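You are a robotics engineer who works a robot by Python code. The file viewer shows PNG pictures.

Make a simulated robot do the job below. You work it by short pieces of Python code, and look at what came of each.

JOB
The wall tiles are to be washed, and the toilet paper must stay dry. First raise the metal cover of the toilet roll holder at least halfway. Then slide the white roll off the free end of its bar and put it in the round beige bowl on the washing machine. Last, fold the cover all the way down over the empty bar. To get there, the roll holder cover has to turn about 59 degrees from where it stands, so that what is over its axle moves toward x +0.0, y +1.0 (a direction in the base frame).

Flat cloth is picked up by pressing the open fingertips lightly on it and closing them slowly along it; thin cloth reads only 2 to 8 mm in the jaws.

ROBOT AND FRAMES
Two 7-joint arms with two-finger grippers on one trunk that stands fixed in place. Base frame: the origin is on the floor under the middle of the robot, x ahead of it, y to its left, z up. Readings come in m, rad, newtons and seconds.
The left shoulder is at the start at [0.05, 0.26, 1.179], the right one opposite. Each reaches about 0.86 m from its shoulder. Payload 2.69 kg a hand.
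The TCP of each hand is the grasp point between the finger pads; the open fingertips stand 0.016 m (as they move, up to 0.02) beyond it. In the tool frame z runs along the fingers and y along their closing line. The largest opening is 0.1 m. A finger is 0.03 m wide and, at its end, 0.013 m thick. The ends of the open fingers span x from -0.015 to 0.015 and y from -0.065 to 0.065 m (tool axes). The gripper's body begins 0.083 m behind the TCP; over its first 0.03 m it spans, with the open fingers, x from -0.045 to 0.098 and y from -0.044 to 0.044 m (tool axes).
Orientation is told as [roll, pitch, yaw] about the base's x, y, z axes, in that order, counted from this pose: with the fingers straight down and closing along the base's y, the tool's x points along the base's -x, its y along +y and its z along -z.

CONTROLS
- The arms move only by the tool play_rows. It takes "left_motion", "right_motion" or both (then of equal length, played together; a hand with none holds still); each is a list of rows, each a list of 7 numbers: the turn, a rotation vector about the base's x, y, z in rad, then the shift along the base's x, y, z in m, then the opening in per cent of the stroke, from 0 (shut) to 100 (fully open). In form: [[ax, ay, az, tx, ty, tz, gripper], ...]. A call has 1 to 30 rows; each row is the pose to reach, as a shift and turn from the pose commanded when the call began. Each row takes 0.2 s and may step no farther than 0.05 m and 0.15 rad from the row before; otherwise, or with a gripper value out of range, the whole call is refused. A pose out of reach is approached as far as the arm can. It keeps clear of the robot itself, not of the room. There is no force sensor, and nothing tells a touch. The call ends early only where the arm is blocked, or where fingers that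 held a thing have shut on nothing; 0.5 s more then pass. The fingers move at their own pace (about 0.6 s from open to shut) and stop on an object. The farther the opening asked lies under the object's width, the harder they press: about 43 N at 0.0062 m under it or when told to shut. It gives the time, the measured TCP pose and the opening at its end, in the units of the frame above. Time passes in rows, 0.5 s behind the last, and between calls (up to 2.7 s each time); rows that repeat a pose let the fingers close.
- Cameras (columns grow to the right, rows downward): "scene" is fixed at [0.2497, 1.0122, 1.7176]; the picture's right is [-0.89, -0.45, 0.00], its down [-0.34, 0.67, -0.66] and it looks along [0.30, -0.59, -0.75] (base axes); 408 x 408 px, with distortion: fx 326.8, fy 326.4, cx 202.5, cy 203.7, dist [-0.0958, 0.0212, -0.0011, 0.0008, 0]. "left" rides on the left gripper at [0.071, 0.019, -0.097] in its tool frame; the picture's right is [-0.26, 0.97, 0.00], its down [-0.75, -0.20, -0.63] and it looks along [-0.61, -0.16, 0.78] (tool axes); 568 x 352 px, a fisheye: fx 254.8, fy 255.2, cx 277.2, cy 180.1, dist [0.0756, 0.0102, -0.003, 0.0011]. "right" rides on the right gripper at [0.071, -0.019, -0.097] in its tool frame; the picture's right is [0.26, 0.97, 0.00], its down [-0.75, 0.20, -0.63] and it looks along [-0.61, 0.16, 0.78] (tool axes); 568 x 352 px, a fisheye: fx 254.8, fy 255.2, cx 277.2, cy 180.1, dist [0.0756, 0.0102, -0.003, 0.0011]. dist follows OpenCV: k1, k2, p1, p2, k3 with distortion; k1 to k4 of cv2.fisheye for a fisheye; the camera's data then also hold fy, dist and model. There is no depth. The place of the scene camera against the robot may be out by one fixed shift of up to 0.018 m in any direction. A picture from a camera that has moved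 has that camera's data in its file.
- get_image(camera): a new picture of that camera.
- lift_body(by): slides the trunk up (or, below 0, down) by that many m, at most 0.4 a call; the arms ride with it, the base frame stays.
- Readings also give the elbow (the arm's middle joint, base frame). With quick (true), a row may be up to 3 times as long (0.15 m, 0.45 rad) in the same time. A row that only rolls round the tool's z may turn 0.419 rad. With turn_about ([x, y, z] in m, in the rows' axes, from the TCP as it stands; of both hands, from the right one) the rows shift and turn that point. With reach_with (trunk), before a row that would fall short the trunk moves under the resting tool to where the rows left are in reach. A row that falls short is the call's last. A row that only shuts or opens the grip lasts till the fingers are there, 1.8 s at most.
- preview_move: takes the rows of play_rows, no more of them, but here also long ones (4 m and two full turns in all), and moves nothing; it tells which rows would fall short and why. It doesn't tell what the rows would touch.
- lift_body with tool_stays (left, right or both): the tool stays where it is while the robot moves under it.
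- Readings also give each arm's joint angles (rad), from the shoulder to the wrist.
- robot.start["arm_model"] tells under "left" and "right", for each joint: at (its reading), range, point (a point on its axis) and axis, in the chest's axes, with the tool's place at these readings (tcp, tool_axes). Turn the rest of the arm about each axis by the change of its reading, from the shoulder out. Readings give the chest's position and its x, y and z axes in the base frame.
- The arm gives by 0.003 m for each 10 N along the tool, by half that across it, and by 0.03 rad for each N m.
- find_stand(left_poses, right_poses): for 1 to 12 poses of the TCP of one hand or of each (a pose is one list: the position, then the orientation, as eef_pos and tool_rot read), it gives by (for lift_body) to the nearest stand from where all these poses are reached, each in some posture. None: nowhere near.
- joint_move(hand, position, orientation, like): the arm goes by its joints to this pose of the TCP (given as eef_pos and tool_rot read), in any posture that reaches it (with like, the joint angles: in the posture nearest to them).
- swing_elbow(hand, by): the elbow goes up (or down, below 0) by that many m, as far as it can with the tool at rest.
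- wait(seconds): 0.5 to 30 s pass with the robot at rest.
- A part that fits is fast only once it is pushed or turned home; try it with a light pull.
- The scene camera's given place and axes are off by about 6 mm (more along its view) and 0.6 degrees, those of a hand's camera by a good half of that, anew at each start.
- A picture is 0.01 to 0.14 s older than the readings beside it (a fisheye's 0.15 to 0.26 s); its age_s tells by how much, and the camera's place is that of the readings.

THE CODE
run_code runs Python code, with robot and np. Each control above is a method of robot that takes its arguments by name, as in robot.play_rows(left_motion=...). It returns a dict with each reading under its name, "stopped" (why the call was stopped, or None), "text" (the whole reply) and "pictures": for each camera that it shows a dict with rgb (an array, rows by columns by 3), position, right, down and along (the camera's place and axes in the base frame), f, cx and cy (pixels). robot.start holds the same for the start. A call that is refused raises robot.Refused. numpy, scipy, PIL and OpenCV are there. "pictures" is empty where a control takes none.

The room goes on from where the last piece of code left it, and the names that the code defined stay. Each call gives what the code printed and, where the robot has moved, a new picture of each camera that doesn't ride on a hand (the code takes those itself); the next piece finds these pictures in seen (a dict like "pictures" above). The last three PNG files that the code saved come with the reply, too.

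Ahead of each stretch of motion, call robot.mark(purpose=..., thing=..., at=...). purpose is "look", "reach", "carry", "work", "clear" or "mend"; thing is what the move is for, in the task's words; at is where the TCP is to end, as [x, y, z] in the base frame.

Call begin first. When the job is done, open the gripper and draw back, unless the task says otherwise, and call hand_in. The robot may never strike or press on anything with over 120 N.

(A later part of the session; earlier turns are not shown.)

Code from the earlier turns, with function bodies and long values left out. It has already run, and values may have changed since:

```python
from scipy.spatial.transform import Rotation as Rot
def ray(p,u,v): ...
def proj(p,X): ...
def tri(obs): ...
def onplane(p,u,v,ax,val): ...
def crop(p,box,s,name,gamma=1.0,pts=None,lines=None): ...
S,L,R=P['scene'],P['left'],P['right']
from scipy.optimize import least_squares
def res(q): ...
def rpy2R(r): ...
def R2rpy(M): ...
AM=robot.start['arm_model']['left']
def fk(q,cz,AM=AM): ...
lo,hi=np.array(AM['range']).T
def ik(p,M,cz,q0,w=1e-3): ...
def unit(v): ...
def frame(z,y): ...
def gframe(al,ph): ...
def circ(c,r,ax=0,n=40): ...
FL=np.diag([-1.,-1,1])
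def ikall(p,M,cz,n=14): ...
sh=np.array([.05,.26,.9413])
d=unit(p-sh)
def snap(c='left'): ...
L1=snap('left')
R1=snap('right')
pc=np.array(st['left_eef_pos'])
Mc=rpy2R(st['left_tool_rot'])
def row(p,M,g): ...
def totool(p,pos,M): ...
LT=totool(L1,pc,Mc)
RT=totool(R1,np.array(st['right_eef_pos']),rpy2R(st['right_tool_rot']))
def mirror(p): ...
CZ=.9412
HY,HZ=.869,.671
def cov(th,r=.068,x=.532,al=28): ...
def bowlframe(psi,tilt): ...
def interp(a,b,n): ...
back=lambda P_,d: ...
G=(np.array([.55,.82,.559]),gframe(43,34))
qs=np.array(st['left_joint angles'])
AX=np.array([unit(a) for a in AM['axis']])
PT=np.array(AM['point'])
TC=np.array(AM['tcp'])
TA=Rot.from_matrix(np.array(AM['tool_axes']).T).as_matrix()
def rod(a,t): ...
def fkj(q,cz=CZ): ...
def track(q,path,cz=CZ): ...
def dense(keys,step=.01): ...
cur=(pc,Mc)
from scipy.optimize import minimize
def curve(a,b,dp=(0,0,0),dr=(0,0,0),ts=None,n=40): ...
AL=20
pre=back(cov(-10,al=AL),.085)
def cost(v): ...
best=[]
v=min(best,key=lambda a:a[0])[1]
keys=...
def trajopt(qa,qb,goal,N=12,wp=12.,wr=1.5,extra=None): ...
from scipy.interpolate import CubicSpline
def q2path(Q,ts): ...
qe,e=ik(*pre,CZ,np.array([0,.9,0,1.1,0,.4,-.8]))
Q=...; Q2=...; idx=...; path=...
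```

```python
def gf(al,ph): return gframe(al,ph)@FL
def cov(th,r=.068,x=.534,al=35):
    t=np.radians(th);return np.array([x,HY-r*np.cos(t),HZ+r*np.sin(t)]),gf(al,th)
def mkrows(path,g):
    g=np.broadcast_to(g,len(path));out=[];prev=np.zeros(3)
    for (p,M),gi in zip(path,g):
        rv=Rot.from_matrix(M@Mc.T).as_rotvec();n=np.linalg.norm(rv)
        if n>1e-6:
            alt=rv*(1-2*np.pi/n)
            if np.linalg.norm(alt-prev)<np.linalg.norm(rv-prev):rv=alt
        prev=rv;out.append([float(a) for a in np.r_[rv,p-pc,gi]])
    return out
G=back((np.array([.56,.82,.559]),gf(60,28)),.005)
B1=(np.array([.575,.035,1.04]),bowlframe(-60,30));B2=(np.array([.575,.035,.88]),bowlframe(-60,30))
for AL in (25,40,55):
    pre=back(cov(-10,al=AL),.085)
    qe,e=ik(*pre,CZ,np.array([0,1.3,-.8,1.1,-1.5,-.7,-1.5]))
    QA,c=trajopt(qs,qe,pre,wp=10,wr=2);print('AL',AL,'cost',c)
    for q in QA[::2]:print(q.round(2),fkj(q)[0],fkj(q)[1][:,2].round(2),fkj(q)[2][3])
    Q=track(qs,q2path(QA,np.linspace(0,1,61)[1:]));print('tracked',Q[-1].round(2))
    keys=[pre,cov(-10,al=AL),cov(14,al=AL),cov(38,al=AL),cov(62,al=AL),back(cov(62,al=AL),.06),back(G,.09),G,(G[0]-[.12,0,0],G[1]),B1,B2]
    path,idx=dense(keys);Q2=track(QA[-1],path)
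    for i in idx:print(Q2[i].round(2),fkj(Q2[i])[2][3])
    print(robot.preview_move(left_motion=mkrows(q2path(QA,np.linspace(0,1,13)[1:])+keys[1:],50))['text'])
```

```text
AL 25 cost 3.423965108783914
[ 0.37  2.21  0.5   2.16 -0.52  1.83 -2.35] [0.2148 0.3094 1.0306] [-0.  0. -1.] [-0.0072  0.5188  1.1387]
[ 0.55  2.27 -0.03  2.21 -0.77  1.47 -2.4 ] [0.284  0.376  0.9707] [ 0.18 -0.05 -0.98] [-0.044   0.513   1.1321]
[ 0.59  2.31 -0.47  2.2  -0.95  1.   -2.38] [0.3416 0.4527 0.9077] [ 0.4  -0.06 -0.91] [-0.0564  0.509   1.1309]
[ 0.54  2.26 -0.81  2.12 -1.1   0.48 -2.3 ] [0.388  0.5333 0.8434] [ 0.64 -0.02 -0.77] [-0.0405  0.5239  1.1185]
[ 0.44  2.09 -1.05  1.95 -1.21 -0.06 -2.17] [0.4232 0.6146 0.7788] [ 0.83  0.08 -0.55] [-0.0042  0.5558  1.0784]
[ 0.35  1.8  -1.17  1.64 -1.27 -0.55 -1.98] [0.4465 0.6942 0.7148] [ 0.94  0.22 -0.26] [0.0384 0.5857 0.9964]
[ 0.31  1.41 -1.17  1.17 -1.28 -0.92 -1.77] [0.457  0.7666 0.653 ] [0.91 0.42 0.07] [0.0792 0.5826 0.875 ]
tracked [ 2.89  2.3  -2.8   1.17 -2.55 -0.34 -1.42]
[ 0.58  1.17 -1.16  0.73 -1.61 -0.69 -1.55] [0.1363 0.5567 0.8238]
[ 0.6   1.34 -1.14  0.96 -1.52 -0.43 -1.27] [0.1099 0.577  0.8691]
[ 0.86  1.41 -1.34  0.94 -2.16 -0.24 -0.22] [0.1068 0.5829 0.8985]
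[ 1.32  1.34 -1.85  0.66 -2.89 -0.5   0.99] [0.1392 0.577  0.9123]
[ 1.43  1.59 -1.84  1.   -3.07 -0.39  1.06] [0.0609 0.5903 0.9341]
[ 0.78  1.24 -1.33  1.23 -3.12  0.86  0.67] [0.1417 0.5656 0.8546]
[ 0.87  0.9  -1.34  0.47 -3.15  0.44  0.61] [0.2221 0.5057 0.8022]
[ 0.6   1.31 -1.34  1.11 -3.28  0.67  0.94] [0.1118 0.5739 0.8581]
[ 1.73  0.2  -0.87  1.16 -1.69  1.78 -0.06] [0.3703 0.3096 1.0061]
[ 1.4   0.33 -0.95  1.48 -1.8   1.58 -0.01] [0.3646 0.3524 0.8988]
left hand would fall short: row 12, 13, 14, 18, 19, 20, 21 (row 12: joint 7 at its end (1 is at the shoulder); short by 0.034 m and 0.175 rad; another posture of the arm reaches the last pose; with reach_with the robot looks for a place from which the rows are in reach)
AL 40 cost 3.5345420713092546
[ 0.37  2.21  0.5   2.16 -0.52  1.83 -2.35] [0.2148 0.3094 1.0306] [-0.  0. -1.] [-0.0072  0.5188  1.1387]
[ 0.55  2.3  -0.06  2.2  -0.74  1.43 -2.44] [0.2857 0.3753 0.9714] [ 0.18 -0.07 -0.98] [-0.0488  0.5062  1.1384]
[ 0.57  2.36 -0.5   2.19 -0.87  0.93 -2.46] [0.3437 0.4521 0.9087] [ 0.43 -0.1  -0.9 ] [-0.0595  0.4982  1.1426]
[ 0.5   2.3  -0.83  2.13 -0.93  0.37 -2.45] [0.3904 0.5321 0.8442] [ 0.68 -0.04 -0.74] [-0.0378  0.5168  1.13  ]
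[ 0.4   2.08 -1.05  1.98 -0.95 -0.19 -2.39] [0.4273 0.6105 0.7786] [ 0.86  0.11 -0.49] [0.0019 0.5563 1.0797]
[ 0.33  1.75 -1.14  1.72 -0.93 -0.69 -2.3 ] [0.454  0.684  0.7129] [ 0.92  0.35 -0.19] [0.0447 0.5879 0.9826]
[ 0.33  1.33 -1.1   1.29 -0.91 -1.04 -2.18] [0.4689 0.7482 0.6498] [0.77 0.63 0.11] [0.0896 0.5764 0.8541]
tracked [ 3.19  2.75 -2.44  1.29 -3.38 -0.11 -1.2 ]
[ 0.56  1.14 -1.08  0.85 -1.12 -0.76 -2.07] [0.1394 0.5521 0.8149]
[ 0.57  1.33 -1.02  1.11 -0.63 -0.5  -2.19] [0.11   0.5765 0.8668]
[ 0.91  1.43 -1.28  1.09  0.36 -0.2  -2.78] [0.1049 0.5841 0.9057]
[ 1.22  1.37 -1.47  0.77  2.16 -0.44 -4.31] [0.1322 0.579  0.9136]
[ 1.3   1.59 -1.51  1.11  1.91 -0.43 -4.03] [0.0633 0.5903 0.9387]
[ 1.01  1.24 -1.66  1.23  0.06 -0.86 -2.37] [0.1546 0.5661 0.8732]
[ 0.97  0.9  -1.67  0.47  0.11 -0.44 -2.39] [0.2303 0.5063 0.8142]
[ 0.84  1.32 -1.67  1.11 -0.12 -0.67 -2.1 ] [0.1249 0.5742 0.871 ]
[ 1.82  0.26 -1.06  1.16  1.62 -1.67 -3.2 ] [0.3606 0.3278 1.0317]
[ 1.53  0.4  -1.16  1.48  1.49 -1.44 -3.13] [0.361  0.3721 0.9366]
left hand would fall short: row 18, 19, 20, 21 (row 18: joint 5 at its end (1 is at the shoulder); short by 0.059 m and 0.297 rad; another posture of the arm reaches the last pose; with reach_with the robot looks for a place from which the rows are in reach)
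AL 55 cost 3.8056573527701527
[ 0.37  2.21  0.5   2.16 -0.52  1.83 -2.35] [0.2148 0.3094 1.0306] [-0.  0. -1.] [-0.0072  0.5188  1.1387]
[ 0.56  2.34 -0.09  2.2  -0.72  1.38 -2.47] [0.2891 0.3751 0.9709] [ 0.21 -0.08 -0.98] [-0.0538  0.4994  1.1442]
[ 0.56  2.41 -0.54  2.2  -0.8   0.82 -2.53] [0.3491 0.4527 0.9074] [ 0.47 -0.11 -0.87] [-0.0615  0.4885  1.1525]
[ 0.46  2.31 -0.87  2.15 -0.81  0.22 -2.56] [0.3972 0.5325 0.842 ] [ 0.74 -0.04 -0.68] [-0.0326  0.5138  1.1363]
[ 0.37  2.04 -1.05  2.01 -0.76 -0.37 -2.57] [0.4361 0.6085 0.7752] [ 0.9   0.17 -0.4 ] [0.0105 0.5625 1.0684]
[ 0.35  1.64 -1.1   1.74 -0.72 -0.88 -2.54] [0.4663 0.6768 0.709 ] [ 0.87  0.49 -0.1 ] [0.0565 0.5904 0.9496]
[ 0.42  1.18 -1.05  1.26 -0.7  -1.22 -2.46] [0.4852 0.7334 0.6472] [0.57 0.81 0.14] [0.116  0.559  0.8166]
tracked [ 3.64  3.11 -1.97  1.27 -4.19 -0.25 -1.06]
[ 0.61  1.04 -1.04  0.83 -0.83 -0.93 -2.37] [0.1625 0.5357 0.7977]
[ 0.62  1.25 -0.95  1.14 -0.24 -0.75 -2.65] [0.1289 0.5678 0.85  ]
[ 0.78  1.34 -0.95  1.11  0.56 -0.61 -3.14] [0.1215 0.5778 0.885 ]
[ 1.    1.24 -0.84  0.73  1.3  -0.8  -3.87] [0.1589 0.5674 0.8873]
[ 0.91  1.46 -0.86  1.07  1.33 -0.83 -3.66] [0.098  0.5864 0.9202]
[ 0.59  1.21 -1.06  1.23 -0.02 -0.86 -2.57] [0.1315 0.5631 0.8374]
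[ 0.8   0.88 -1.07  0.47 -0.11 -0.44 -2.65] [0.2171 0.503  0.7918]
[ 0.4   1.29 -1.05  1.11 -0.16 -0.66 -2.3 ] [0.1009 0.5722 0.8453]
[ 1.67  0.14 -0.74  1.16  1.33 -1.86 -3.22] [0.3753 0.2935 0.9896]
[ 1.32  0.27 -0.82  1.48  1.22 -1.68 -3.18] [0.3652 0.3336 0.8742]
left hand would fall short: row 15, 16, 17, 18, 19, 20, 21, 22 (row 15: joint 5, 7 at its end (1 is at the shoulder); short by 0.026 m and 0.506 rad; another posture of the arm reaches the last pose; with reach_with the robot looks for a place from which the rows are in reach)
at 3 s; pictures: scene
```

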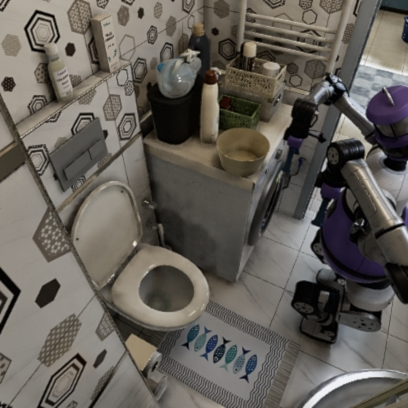

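```python
ML=gf(52,5)
C0=(np.array([.548,.785,.632]),ML);C1=(np.array([.548,.817,.714]),ML)
pre=back(C0,.075)
for seed in ([.5,1.2,-1.2,1.3,-.5,-1.,-2.4],[.8,1.3,-1.5,1.3,-.5,-1.,-2.3]):
    qe,e=ik(*pre,CZ,np.array(seed));print(qe.round(2),e,pre[0])
    for t in np.linspace(0,1,9):
        a,b,c,_=fkj(qs+(qe-qs)*t);u=unit(pre[0]-pc);print(a,b[:,2].round(2),c[3],round(np.linalg.norm(np.cross(a-pc,u)),3))
    keys=[pre,C0,C1,back(C1,.04),back(G,.09),G,(G[0]-[.12,0,0],G[1])]
    path,idx=dense(keys);Q2=track(qe,path)
    for i in idx:print(Q2[i].round(2),fkj(Q2[i])[2][3])
```

```text
[ 0.54  1.26 -1.16  1.35 -0.48 -1.07 -2.4 ] 6.898870775738613e-07 [0.5018 0.7261 0.6372]
[0.2148 0.3094 1.0306] [-0.  0. -1.] [-0.0072  0.5188  1.1387] 0.001
[0.2985 0.2981 1.0368] [ 0.19 -0.43 -0.88] [0.0037 0.5433 1.1051] 0.08
[0.3905 0.3237 1.0495] [ 0.44 -0.66 -0.61] [0.0163 0.5631 1.0689] 0.159
[0.4791 0.3889 1.0427] [ 0.7  -0.64 -0.33] [0.0307 0.5776 1.0308] 0.223
[0.5491 0.4797 0.999 ] [ 0.9  -0.41 -0.14] [0.0466 0.5867 0.9917] 0.251
[0.5874 0.5742 0.9178] [ 0.99 -0.08 -0.07] [0.0635 0.5901 0.9525] 0.234
[0.588  0.6528 0.8151] [ 0.96  0.27 -0.09] [0.0814 0.588  0.914 ] 0.174
[0.5552 0.7043 0.7145] [ 0.81  0.57 -0.12] [0.0997 0.5805 0.877 ] 0.089
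[0.5018 0.7261 0.6372] [ 0.62  0.79 -0.07] [0.1182 0.568  0.8422] 0.0
[ 0.67  1.09 -1.14  0.94 -0.58 -0.8  -2.37] [0.1605 0.5443 0.8138]
[ 0.75  1.24 -1.11  1.04 -0.44 -0.72 -2.54] [0.1418 0.5658 0.8554]
[ 0.68  1.34 -1.12  1.28 -0.38 -0.87 -2.53] [0.1146 0.5773 0.8747]
[ 0.63  1.22 -1.13  1.23 -0.01 -0.86 -2.54] [0.1339 0.5639 0.8417]
[ 0.81  0.88 -1.13  0.47 -0.09 -0.44 -2.63] [0.2182 0.5038 0.7943]
[ 0.44  1.3  -1.12  1.11 -0.16 -0.66 -2.27] [0.1035 0.5728 0.8486]
[ 0.79  1.27 -1.49  1.35 -0.42 -1.1  -2.32] 1.070839886657132e-06 [0.5018 0.7261 0.6372]
[0.2148 0.3094 1.0306] [-0.  0. -1.] [-0.0072  0.5188  1.1387] 0.001
[0.2979 0.3021 1.0359] [ 0.2  -0.44 -0.88] [-0.0012  0.5433  1.1036] 0.077
[0.3901 0.3335 1.0461] [ 0.45 -0.66 -0.6 ] [0.0086 0.5631 1.0664] 0.155
[0.4778 0.4036 1.0333] [ 0.72 -0.62 -0.32] [0.0221 0.5777 1.0283] 0.215
[0.5457 0.4956 0.981 ] [ 0.91 -0.38 -0.15] [0.0392 0.5867 0.9902] 0.238
[0.5811 0.5862 0.8925] [ 0.99 -0.04 -0.12] [0.0593 0.5902 0.9534] 0.214
[0.5798 0.6581 0.7886] [ 0.94  0.3  -0.15] [0.082  0.5883 0.919 ] 0.152
[0.5483 0.7046 0.6963] [ 0.79  0.59 -0.16] [0.1067 0.5813 0.8878] 0.072
[0.5018 0.7261 0.6372] [ 0.62  0.79 -0.07] [0.1328 0.5697 0.8605] 0.0
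[ 0.85  1.11 -1.48  0.94 -0.48 -0.84 -2.26] [0.174  0.5472 0.8343]
[ 0.97  1.26 -1.44  1.04 -0.38 -0.75 -2.44] [0.1507 0.5677 0.8746]
[ 0.93  1.36 -1.45  1.28 -0.35 -0.89 -2.46] [0.1229 0.5784 0.8902]
[ 0.87  1.24 -1.46  1.23  0.04 -0.86 -2.43] [0.1466 0.5661 0.862 ]
[ 0.91  0.9  -1.46  0.47  0.04 -0.44 -2.48] [0.225  0.5062 0.807 ]
[ 0.69  1.32 -1.47  1.11 -0.13 -0.67 -2.16] [0.1169 0.5742 0.8633]
at 3 s; pictures: none, as the robot has not moved
```

```python
pre=back(C0,.12)
qe,e=ik(*pre,CZ,np.array([.7,1.35,-1.45,1.5,-.4,-1.2,-2.3]));print(qe.round(2),e)
robot.mark(purpose='reach',thing='metal cover of the toilet roll holder',at=[float(a) for a in pre[0]])
try:
    st=robot.joint_move(hand='left',position=[float(a) for a in pre[0]],orientation=[float(a) for a in R2rpy(pre[1])],like=[float(a) for a in qe])
    print(st['text']);pc,Mc=pre
    L2=snap();crop(L2,(0,0,568,352),2,'a.png')
except robot.Refused as e: print(e)
```

```text
[ 0.71  1.33 -1.45  1.54 -0.43 -1.24 -2.34] 4.2825142180461047e-07
clock: 8.1
left_eef_pos: [0.4737, 0.6898, 0.6413]
left_tool_rot: [-1.504, 0.05, 2.48]
left_gripper_width: 0.1
left_joint angles: [0.663, 1.33, -1.401, 1.541, -0.435, -1.234, -2.353]
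left_elbow: [0.1134, 0.5768, 0.8682]
right_eef_pos: [0.3717, 0.0618, 0.9657]
right_tool_rot: [0.001, 0.001, -0.001]
right_gripper_width: 0.1002
right_joint angles: [2.07, 0.035, -1.435, 1.477, -1.08, 1.751, -1.62]
right_elbow: [0.3398, -0.2547, 1.1015]
trunk travel left (down, up): [0.0, 0.323]
chest position: [-0.0001, 0.0002, 0.9419]
chest axes: [[1.0, 0.0, 0.0], [0.0, 1.0, 0.0001], [0.0, -0.0001, 1.0]]
at 8 s; pictures: scene, a.png
```

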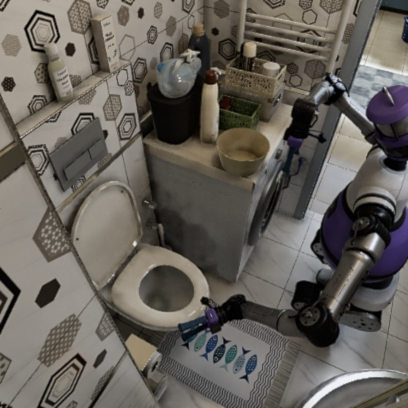

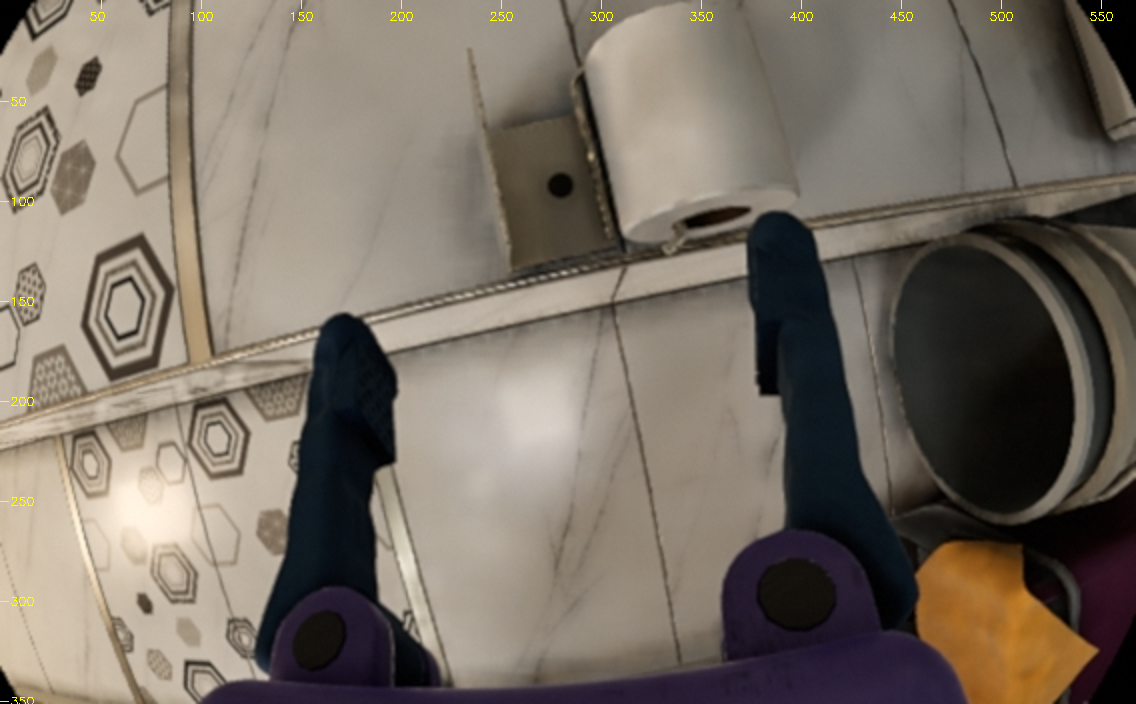

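```python
print(L2['position'])
ls=[circ([.517,.82,.559],.044),circ([.614,.82,.559],.044),circ([.517,.82,.559],.019),[[.518,.785,.656],[.619,.785,.656],[.619,.869,.672],[.518,.869,.672],[.518,.785,.656]]]
crop(L2,(220,0,410,160),6,'a.png',gamma=.8);crop(L2,(220,0,410,160),6,'b.png',gamma=.8,lines=ls);crop(L2,(300,80,400,140),12,'c.png',gamma=.8)
```

```text
[0.4706 0.5694 0.6307]
at 8 s; pictures: a.png, b.png, c.png
```

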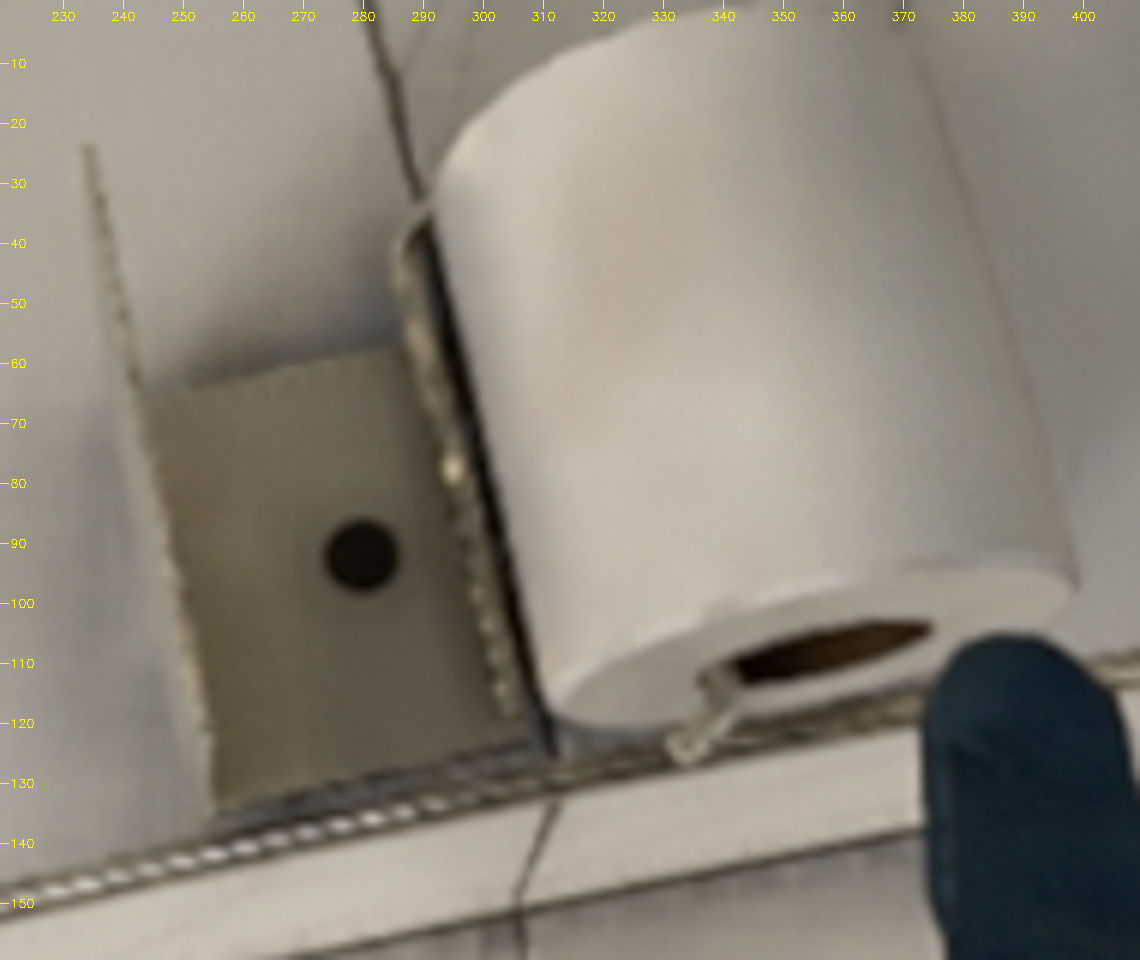

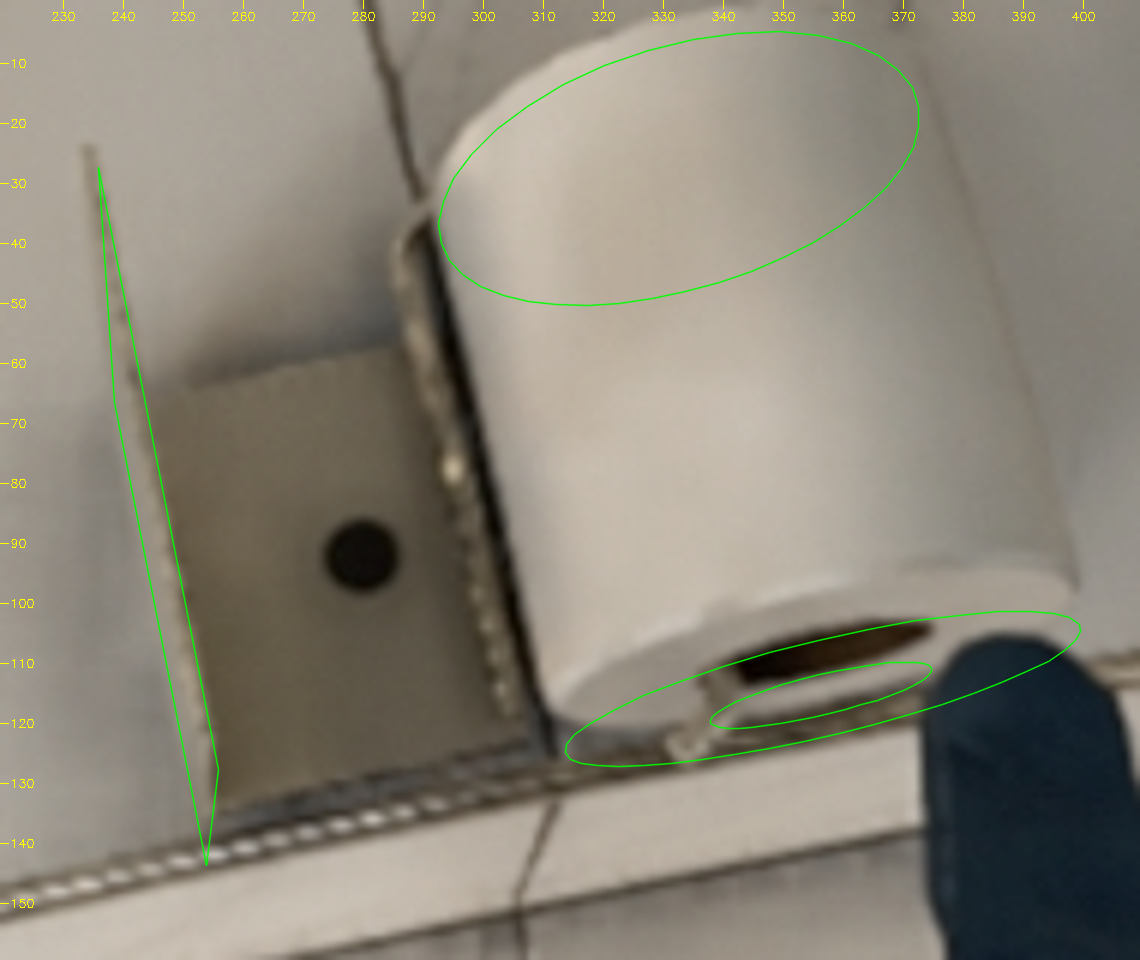

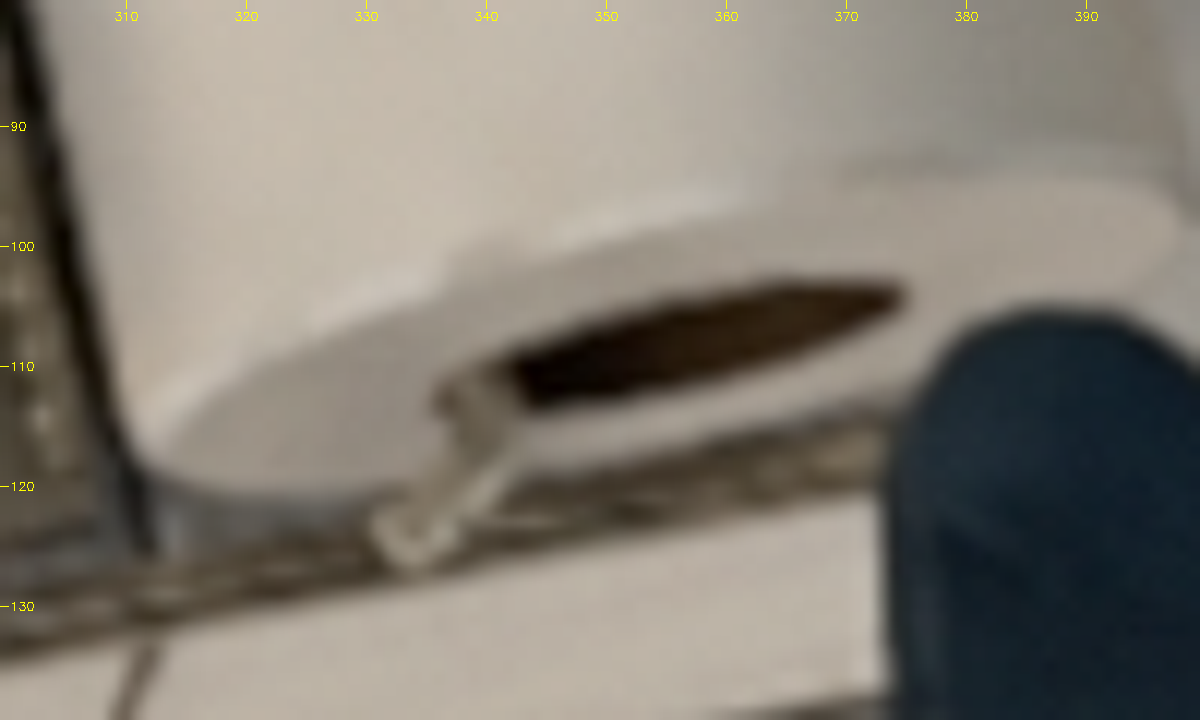

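```python
def adj(p,v):
    q=dict(p);B=np.stack([p['right'],p['down'],p['along']],1)
    q['position']=p['position']+B@v[:3];B2=B@Rot.from_rotvec(v[3:]).as_matrix()
    q['right'],q['down'],q['along']=B2.T;return q
world=dict(A=[('s',S,156.5,348.5),('l',L,444.5,100),('r',R,468,153),('l',L1,491,136.5),('r',R1,510,199.5),('l',L2,254,121.5)],
B=[('s',S,131.5,332.5),('l',L,442.5,126),('r',R,452.5,174.5),('l',L1,482.5,167.5),('r',R1,487,223.5),('l',L2,234,23.5)],
C=[('l',L,469,97.5),('r',R,484.5,160),('l',L1,518.7,135),('r',R1,526,207.5),('l',L2,254.5,135.5)],
H=[('s',S,154.3,365.8),('l',L,438.8,87),('r',R,460.5,141.2),('l',L1,479.5,117),('r',R1,497.5,180),('l',L2,355.3,108.4)],
W=[('s',S,253.5,182.5),('l',L,232.5,163.5),('r',R,295.3,103.5),('r',R1,308,185.5),('l',L1,217.5,240)],
K=[('l',L1,504.5,119.5),('l',L2,312,128.5)])
fing=[('l',LT,0,1,1,378,158.5),('l',LT,0,1,-1,176.5,201),('l',LT,0,-1,1,379.5,196.5),('l',LT,0,-1,-1,197,230),('l',LT,1,1,1,377,123),('l',LT,1,1,-1,178.5,168),('l',LT,2,1,1,398,297),('l',LT,2,1,-1,159.5,320),
('r',RT,0,1,1,385,199),('r',RT,0,-1,1,363.5,229.5),('r',RT,1,1,1,382.5,165),('r',RT,2,1,1,410.5,323.5),('r',RT,2,1,-1,151.7,301.3),('r',RT,0,-1,-1,173.5,193.5),('r',RT,0,1,-1,175.5,154)]
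names=list(world)
def f(x):
    c=dict(l=x[:6],r=x[6:12],s=x[12:18]);F=x[18:27].reshape(3,3);W=x[27:].reshape(-1,3)
    r=[c['l']/([.002]*3+[.004]*3),c['r']/([.002]*3+[.004]*3),c['s']/([.01]*3+[.007]*3)]
    for k,p,i,sx,sy,u,v in fing: r.append((proj(adj(p,c[k]),F[i]*[sx,sy,1])[0]-[u,v])/.8)
    r.append([(F[0,1]+(F[1,1]-F[0,1])*(-F[0,2])/(F[1,2]-F[0,2])-.05)/.001])
    for n,X in zip(names,W):
        for k,p,u,v in world[n]: r.append((proj(adj(p,c[k]),X)[0]-[u,v])/.7)
    return np.concatenate(r)
x0=np.r_[np.zeros(18),[.011,.045,-.019,.011,.053,.008,.012,.033,-.075],np.concatenate([tri([o[1:] for o in world[n]])[0] for n in names])]
s=least_squares(f,x0,x_scale=.003);x=s.x;CL,CR,CS=x[:6],x[6:12],x[12:18]
print(np.sqrt((s.fun**2).mean()),CL,CR,CS,x[18:27].reshape(3,3),sep='\n')
for n,X in zip(names,x[27:].reshape(-1,3)):print(n,X)
L2c=adj(L2,CL);Hh=x[27:].reshape(-1,3)[3]
for n,uv in dict(top=(311,118.5),bot=(398.7,98),htop=(335.7,113),hbot=(375,104),tip=(333.5,124),tiptop=(330.5,123),barlow=(343,117),fartop=(292,31)).items():print(n,onplane(L2c,*uv,1,Hh[1]))
for y in(.86,.87,.875):print('wire',onplane(L2c,304,119,1,y),onplane(L2c,286,42,1,y),'plate',onplane(L2c,307,122.5,1,y),onplane(L2c,243,66.5,1,y))
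print('front/back of face',onplane(L2c,353,99,0,Hh[0]),onplane(L2c,357,116.5,0,Hh[0]))
```

```text
0.6350460030479405
[-0.001   0.0021 -0.0015 -0.0043 -0.0023  0.0021]
[-0.0012  0.0004  0.003  -0.0026  0.0006 -0.0009]
[ 0.004  -0.0038 -0.014   0.0023  0.0011 -0.0071]
[[ 0.0102  0.0432 -0.0222]
 [ 0.0104  0.0513  0.0046]
 [ 0.0114  0.0324 -0.0761]]
A [0.5213 0.7834 0.6583]
B [0.6202 0.7818 0.6586]
C [0.524  0.8678 0.6713]
H [0.5212 0.8171 0.5607]
W [0.4744 0.1219 0.8453]
K [0.5193 0.8762 0.6019]
top [0.5198 0.8171 0.6065]
bot [0.5239 0.8171 0.5123]
htop [0.5203 0.8171 0.5812]
hbot [0.5219 0.8171 0.5393]
tip [0.5099 0.8171 0.5859]
tiptop [0.5115 0.8171 0.5886]
barlow [0.5149 0.8171 0.575 ]
fartop [0.6181 0.8171 0.6039]
wire [0.5297 0.86   0.6102] [0.6302 0.86   0.6097] plate [0.5249 0.86   0.6077] [0.6109 0.86   0.6675]
wire [0.5318 0.87   0.6095] [0.6357 0.87   0.6089] plate [0.5269 0.87   0.6069] [0.6158 0.87   0.6687]
wire [0.5328 0.875  0.6091] [0.6385 0.875  0.6085] plate [0.5278 0.875  0.6065] [0.6182 0.875  0.6693]
front/back of face [0.5212 0.7777 0.5719] [0.5212 0.8649 0.5473]
at 8 s; pictures: none, as the robot has not moved
```

```python
from scipy.interpolate import PchipInterpolator
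def ease(n): t=np.linspace(0,1,n+1)[1:];return .5-.5*np.cos(np.pi*t)
def smooth(keys,n,blend=.65):
    # keys: poses, the first is the present one; flowing path with eased timing
    Pn=np.array([k[0] for k in keys]);RV=np.array([Rot.from_matrix(k[1]@keys[0][1].T).as_rotvec() for k in keys])
    s=np.r_[0,np.cumsum(np.hypot(np.linalg.norm(np.diff(Pn,axis=0),axis=1),.15*np.linalg.norm(np.diff(RV,axis=0),axis=1)))];s/=s[-1]
    f=PchipInterpolator(s,np.c_[Pn,RV]);t=blend*ease(n)+(1-blend)*np.linspace(0,1,n+1)[1:]
    return [(v[:3],Rot.from_rotvec(v[3:]).as_matrix()@keys[0][1]) for v in f(t)]
def play(path,g):
    global pc,Mc,st
    st=robot.play_rows(left_motion=mkrows(path,g))
    pc,Mc=path[-1]
    print('stopped',st['stopped'],'pos',st['left_eef_pos'],'err',np.array(st['left_eef_pos'])-pc,'roterr',Rot.from_matrix(rpy2R(st['left_tool_rot'])@Mc.T).as_rotvec(),'w',st['left_gripper_width'],'q',st['left_joint angles'],'elbow',st['left_elbow'],'chest',st['chest position'])
    if st['stopped']: print(st['text'])
fl=lambda a:[float(b) for b in a]
HY,HZ=.869,.670
def under(th,r,h):
    t=np.radians(th);return np.array([.55,HY-r*np.cos(t)-h*np.sin(t),HZ+r*np.sin(t)-h*np.cos(t)]),ML
keys=[(pc,Mc),(np.array([.536,.768,.634]),ML),under(-7,.082,.019),under(15,.078,.017),under(38,.072,.02),under(60,.066,.0225)]
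path=smooth(keys,20)
for p_ in path:print(p_[0])
print(robot.preview_move(left_motion=mkrows(path,0))['text'])
robot.mark(purpose='reach',thing='metal cover of the toilet roll holder',at=fl(path[10][0]))
```

```text
[0.4773 0.6942 0.6394]
[0.4816 0.6989 0.6384]
[0.4868 0.7048 0.6374]
[0.493  0.7119 0.6363]
[0.4998 0.7201 0.6354]
[0.5073 0.7293 0.6348]
[0.5151 0.7393 0.6343]
[0.5231 0.75   0.6341]
[0.5312 0.7611 0.634 ]
[0.5396 0.7734 0.6344]
[0.5484 0.7874 0.6384]
[0.55   0.7898 0.6458]
[0.55   0.7895 0.6604]
[0.55   0.7893 0.6746]
[0.55   0.7925 0.6859]
[0.55   0.798  0.6955]
[0.55   0.803  0.7029]
[0.55   0.8082 0.7087]
[0.55   0.8129 0.713 ]
[0.55   0.8165 0.7159]
every row is in reach
at 8 s; pictures: scene
```

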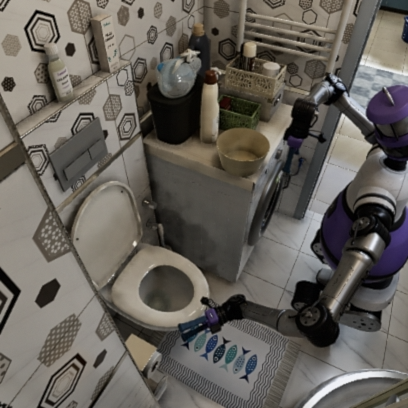

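```python
U0=(np.array([.55,.788,.634]),ML)
robot.mark(purpose='reach',thing='metal cover of the toilet roll holder',at=fl(U0[0]))
play(smooth([(pc,Mc),U0],10),0)
L3=adj(snap(),CL);crop(L3,(0,0,568,352),2,'a.png',gamma=.8)
```

```text
stopped None pos [0.5495, 0.7878, 0.6344] err [-0.0005 -0.0002  0.0004] roterr [ 0.0028 -0.0013  0.0029] w 0.0 q [0.784, 1.098, -1.353, 0.911, -0.522, -0.82, -2.3] elbow [0.1718, 0.5447, 0.8287] chest [-0.0001, 0.0002, 0.9419]
at 11 s; pictures: scene, a.png
```

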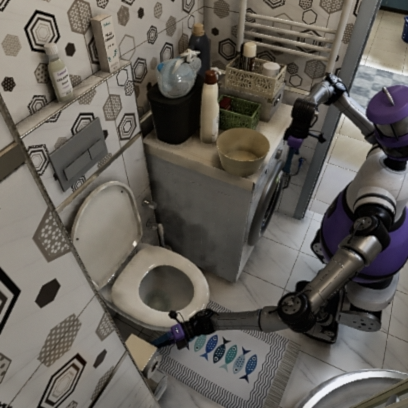

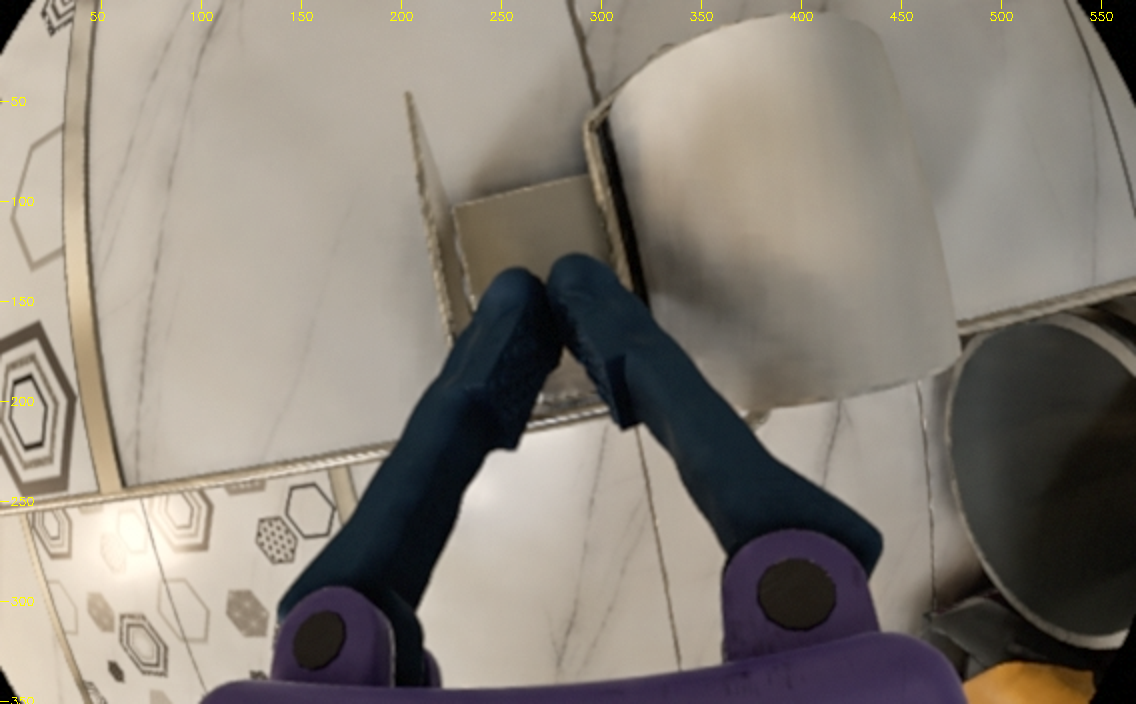

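```python
S0=snap('scene')
keys=[(pc,Mc),under(15,.078,.017),under(38,.072,.02),under(60,.066,.0225)]
robot.mark(purpose='work',thing='metal cover of the toilet roll holder',at=fl(keys[-1][0]))
play(smooth(keys,11),0)
L4=adj(snap(),CL);S4=adj(snap('scene'),CS)
def coverlines(th,Lc=.087):
    t=np.radians(th);y,z=HY-Lc*np.cos(t),HZ+Lc*np.sin(t)
    return [[.522,HY,HZ],[.522,y,z],[.62,y,z],[.62,HY,HZ]]
crop(L4,(0,0,568,352),2,'a.png',gamma=.8,lines=[coverlines(60)]);crop(S4,(100,310,200,408),9,'b.png',lines=[coverlines(60)])
crop(adj(L3,np.zeros(6)),(190,0,500,230),4,'c.png',gamma=.8,lines=[coverlines(-8),circ([.521,.817,.56],.046),circ([.618,.817,.56],.046)])
```

```text
stopped None pos [0.5496, 0.8177, 0.716] err [-0.0004  0.0012  0.0001] roterr [ 0.0028 -0.0013  0.0029] w 0.0 q [0.874, 1.246, -1.302, 1.037, -0.407, -0.742, -2.485] elbow [0.1461, 0.5665, 0.8658] chest [-0.0001, 0.0002, 0.9419]
at 13 s; pictures: scene, a.png, b.png, c.png
```

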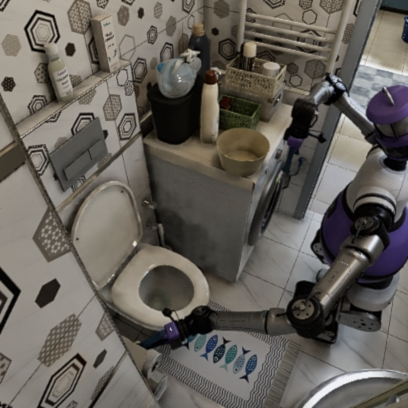

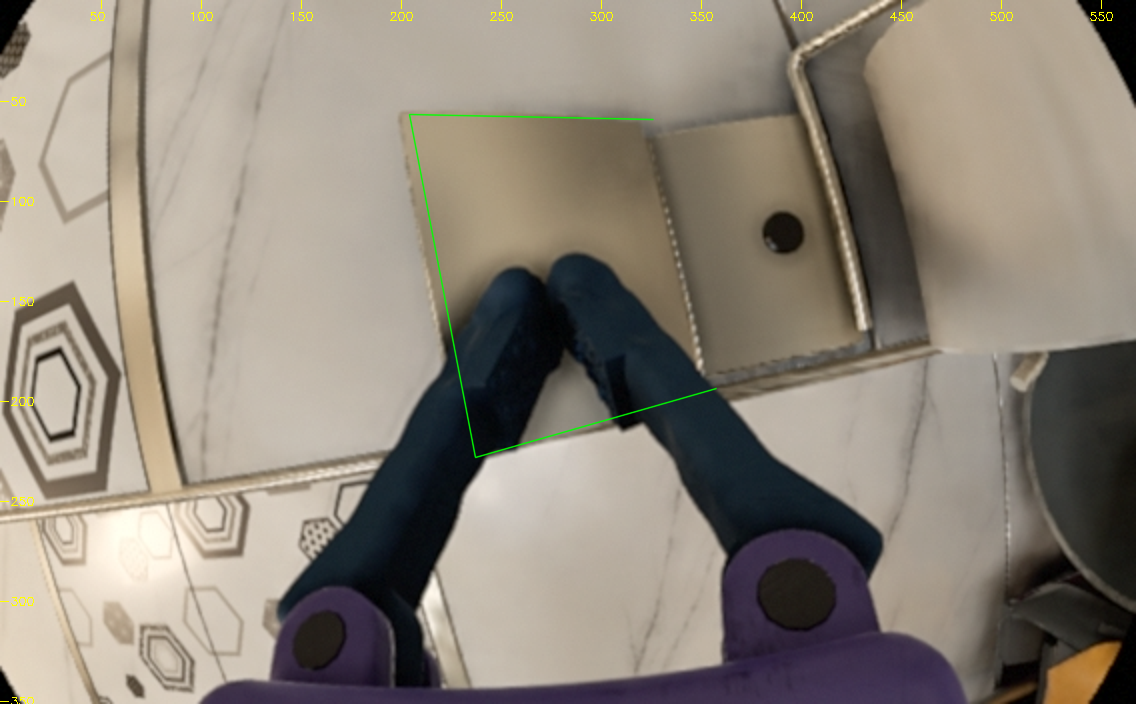

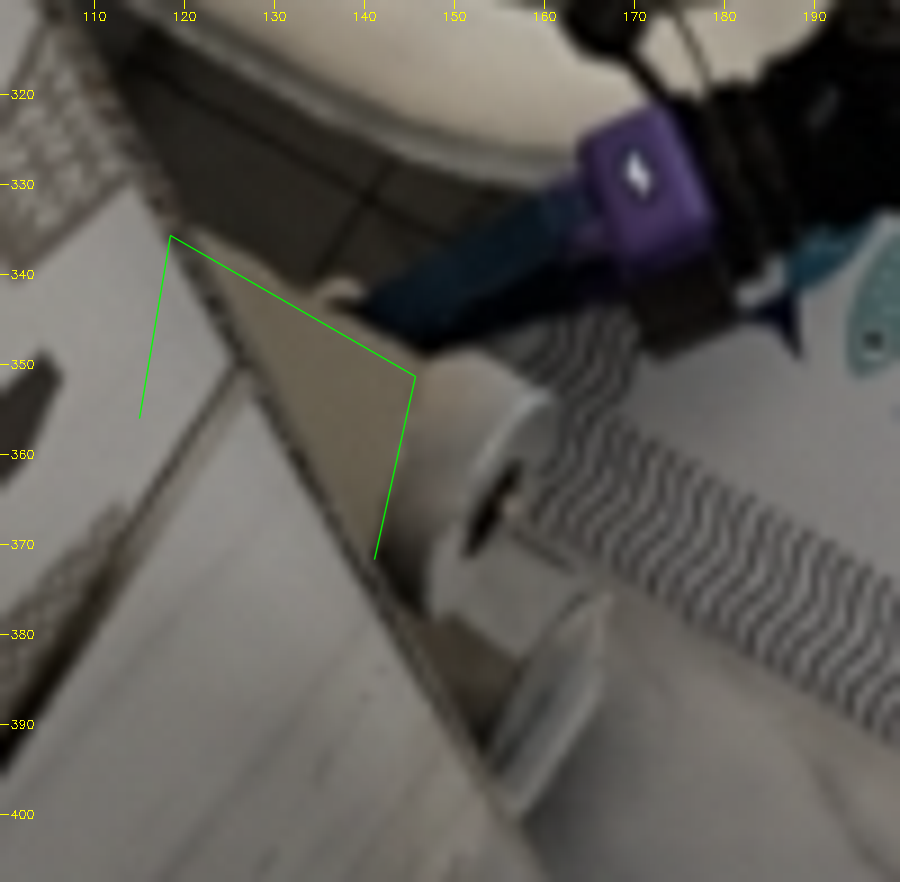

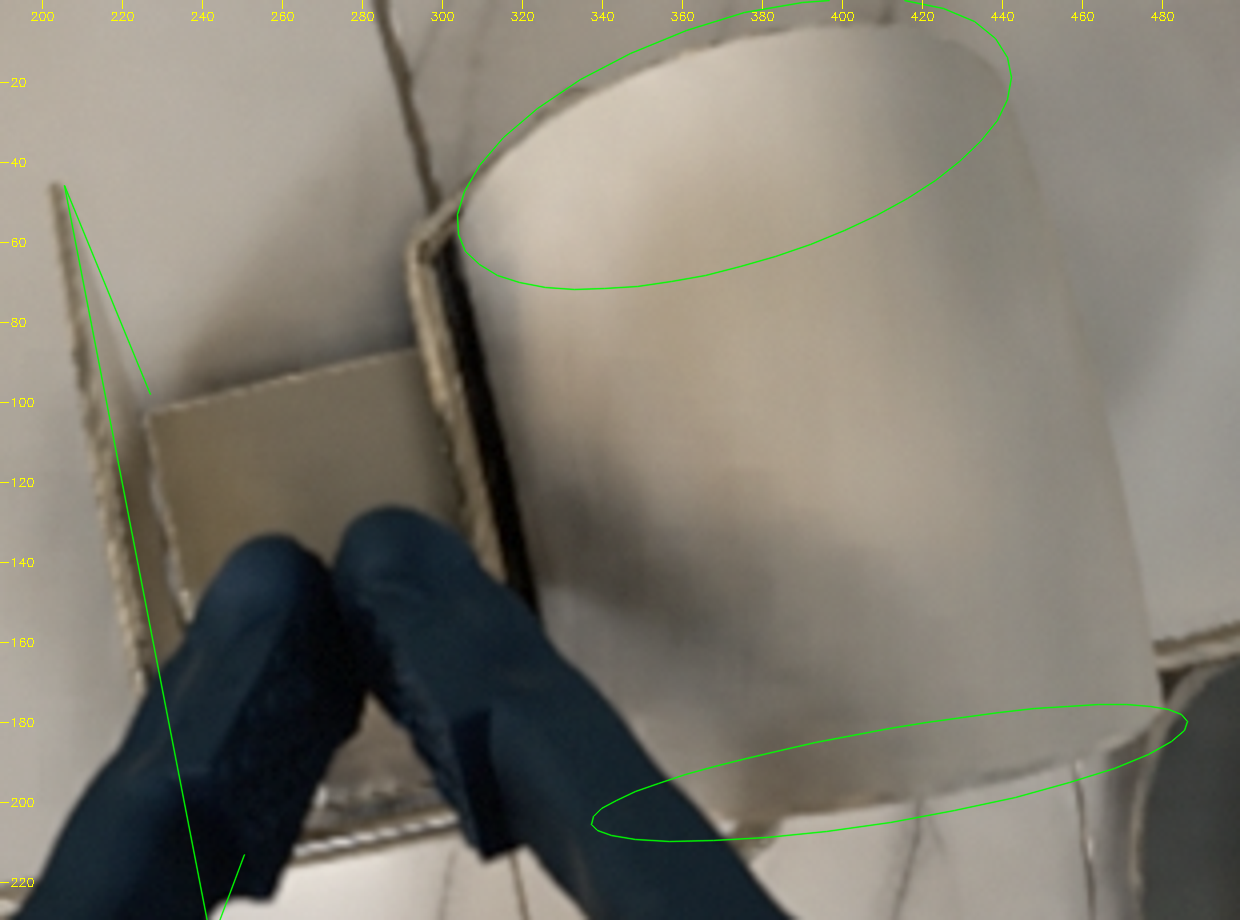

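```python
L0c,L1c,R0c,R1c,Sc=adj(L,CL),adj(L1,CL),adj(R,CR),adj(R1,CR),adj(S,CS)
for n,o in dict(B=[(L2c,234,23.5),(L3,203.3,45.7),(Sc,131.5,332.5),(L1c,482.5,167.5)],D=[(L3,226,103),(L4,324,67.5),(L2c,243,66.5)],C=[(L4,352,186.5),(L2c,254.5,135)],dot=[(L4,391,115.7),(L2c,279.8,92)],
  wend=[(L4,432,164.5),(L2c,304,119)],wbend=[(L4,397,29),(L3,294,61),(L2c,286.5,41)],tip=[(L4,508.5,192.5),(L2c,333.5,124.5)],K=[(L1c,504.5,119.5),(L2c,312,128.5),(L4,437,177.5)]).items():print(n,tri(o)[0],np.round(tri(o)[1],4))
sil=[(L2c,310,113),(L2c,293,40),(L2c,398,90),(L2c,387,50),(L2c,375,17),(L3,305,62),(L3,324,150),(L3,480,168),(L3,466,105),(L3,446,35),(L4,433,40),(L4,465,168),(L4,450,105),(L1c,461,142),(L1c,463.5,125),(L1c,494.5,125),(L0c,426.5,100),(R1c,505,193),(R1c,478,181),(S4,155,350)]
def f(q):
    r=[]
    for p_,u,v in sil:
        o,d_=ray(p_,u,v);n=unit([0,d_[2],-d_[1]]);c=np.array([.57,q[0],q[1]]);r.append((abs(n@(c-o))-q[2])/(.2+np.linalg.norm(c-o)))
    return r
s=least_squares(f,[.817,.56,.045]);print(s.x,s.fun.round(4));RY,RZ,RR=s.x
print('edge now',onplane(L4,201,56,0,.619),onplane(L4,201,56,0,.62))
crop(L4,(380,0,568,220),5,'a.png',gamma=.8)
```

```text
B [0.62   0.781  0.6592] [0.0011 0.0007 0.0017 0.0008]
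D [0.6175 0.8748 0.6714] [0.0017 0.0012 0.0022]
C [0.5268 0.8746 0.672 ] [0.0003 0.0003]
dot [0.5721 0.8754 0.631 ] [0.0008 0.0008]
wend [0.531  0.8694 0.6099] [0.0007 0.0007]
wbend [0.6383 0.8713 0.6079] [0.0009 0.0013 0.0005]
tip [0.5089 0.8219 0.586 ] [0.0015 0.0015]
K [0.5191 0.8771 0.6021] [0.0014 0.0006 0.0014]
[0.8217 0.5595 0.0462] [-0.0003 -0.0024 -0.0005  0.0013 -0.0001 -0.0008  0.0024 -0.0002 -0.0014
  0.0012 -0.0017  0.0004  0.003  -0.0026 -0.0017 -0.0019  0.0009 -0.0023
  0.0018  0.0028]
edge now [0.619  0.8218 0.7461] [0.62   0.8235 0.7466]
at 13 s; pictures: a.png
```

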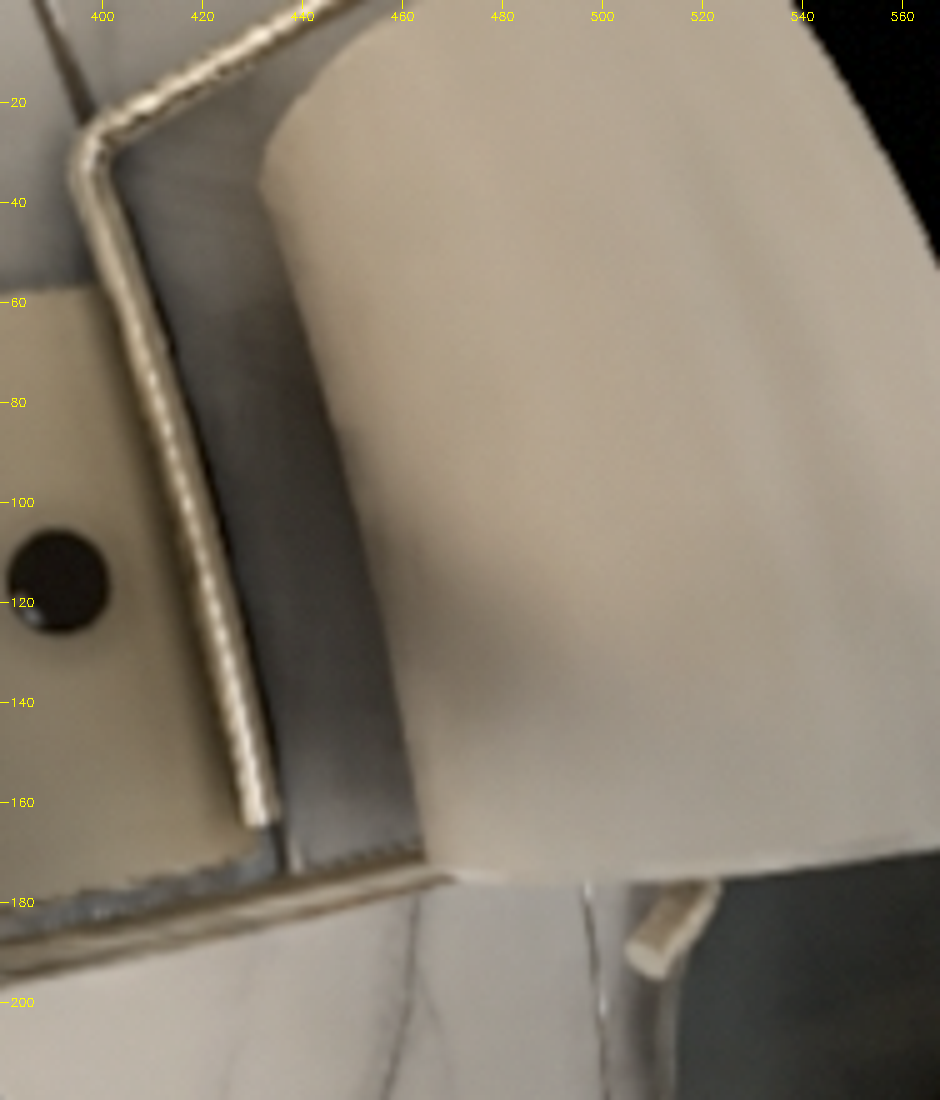

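```python
U1=under(66,.066,.0225)
G=back((np.array([.562,.8215,.5595]),gf(57,24)),.006)
PG=back(G,.085)
way=[U1,(np.array([.522,.762,.69]),gf(53,11)),PG]
print(robot.preview_move(left_motion=mkrows(way+[G,(G[0]+[0,0,.02],G[1]),(G[0]+[-.13,0,.02],G[1])],100))['text'])
robot.mark(purpose='work',thing='metal cover of the toilet roll holder',at=fl(U1[0]))
play(smooth([(pc,Mc),U1],2),0)
robot.mark(purpose='reach',thing='white roll',at=fl(PG[0]))
play(smooth(way,12),[0,0,0,20,45,70,100,100,100,100,100,100])
L5=adj(snap(),CL);S5=adj(snap('scene'),CS)
rl=[circ([.522,RY,RZ],RR),circ([.613,RY,RZ],RR)]
crop(L5,(0,0,568,352),2,'a.png',gamma=.8,lines=rl+[coverlines(64,.089)]);crop(S5,(100,310,200,408),9,'b.png',lines=[coverlines(64,.089)])
```

```text
every row is in reach
stopped None pos [0.5498, 0.8222, 0.7211] err [-0.0002  0.0006 -0.    ] roterr [0.004  0.0003 0.0019] w 0.0 q [0.885, 1.248, -1.299, 1.021, -0.405, -0.723, -2.494] elbow [0.1514, 0.5662, 0.8676] chest [-0.0001, 0.0002, 0.9419]
stopped None pos [0.5129, 0.752, 0.591] err [0.0005 0.0002 0.0005] roterr [ 0.0023 -0.001   0.0004] w 0.0991 q [0.763, 1.22, -1.377, 1.19, -0.126, -0.841, -2.365] elbow [0.1438, 0.5635, 0.8475] chest [-0.0013, 0.0008, 0.9426]
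at 17 s; pictures: scene, a.png, b.png
```

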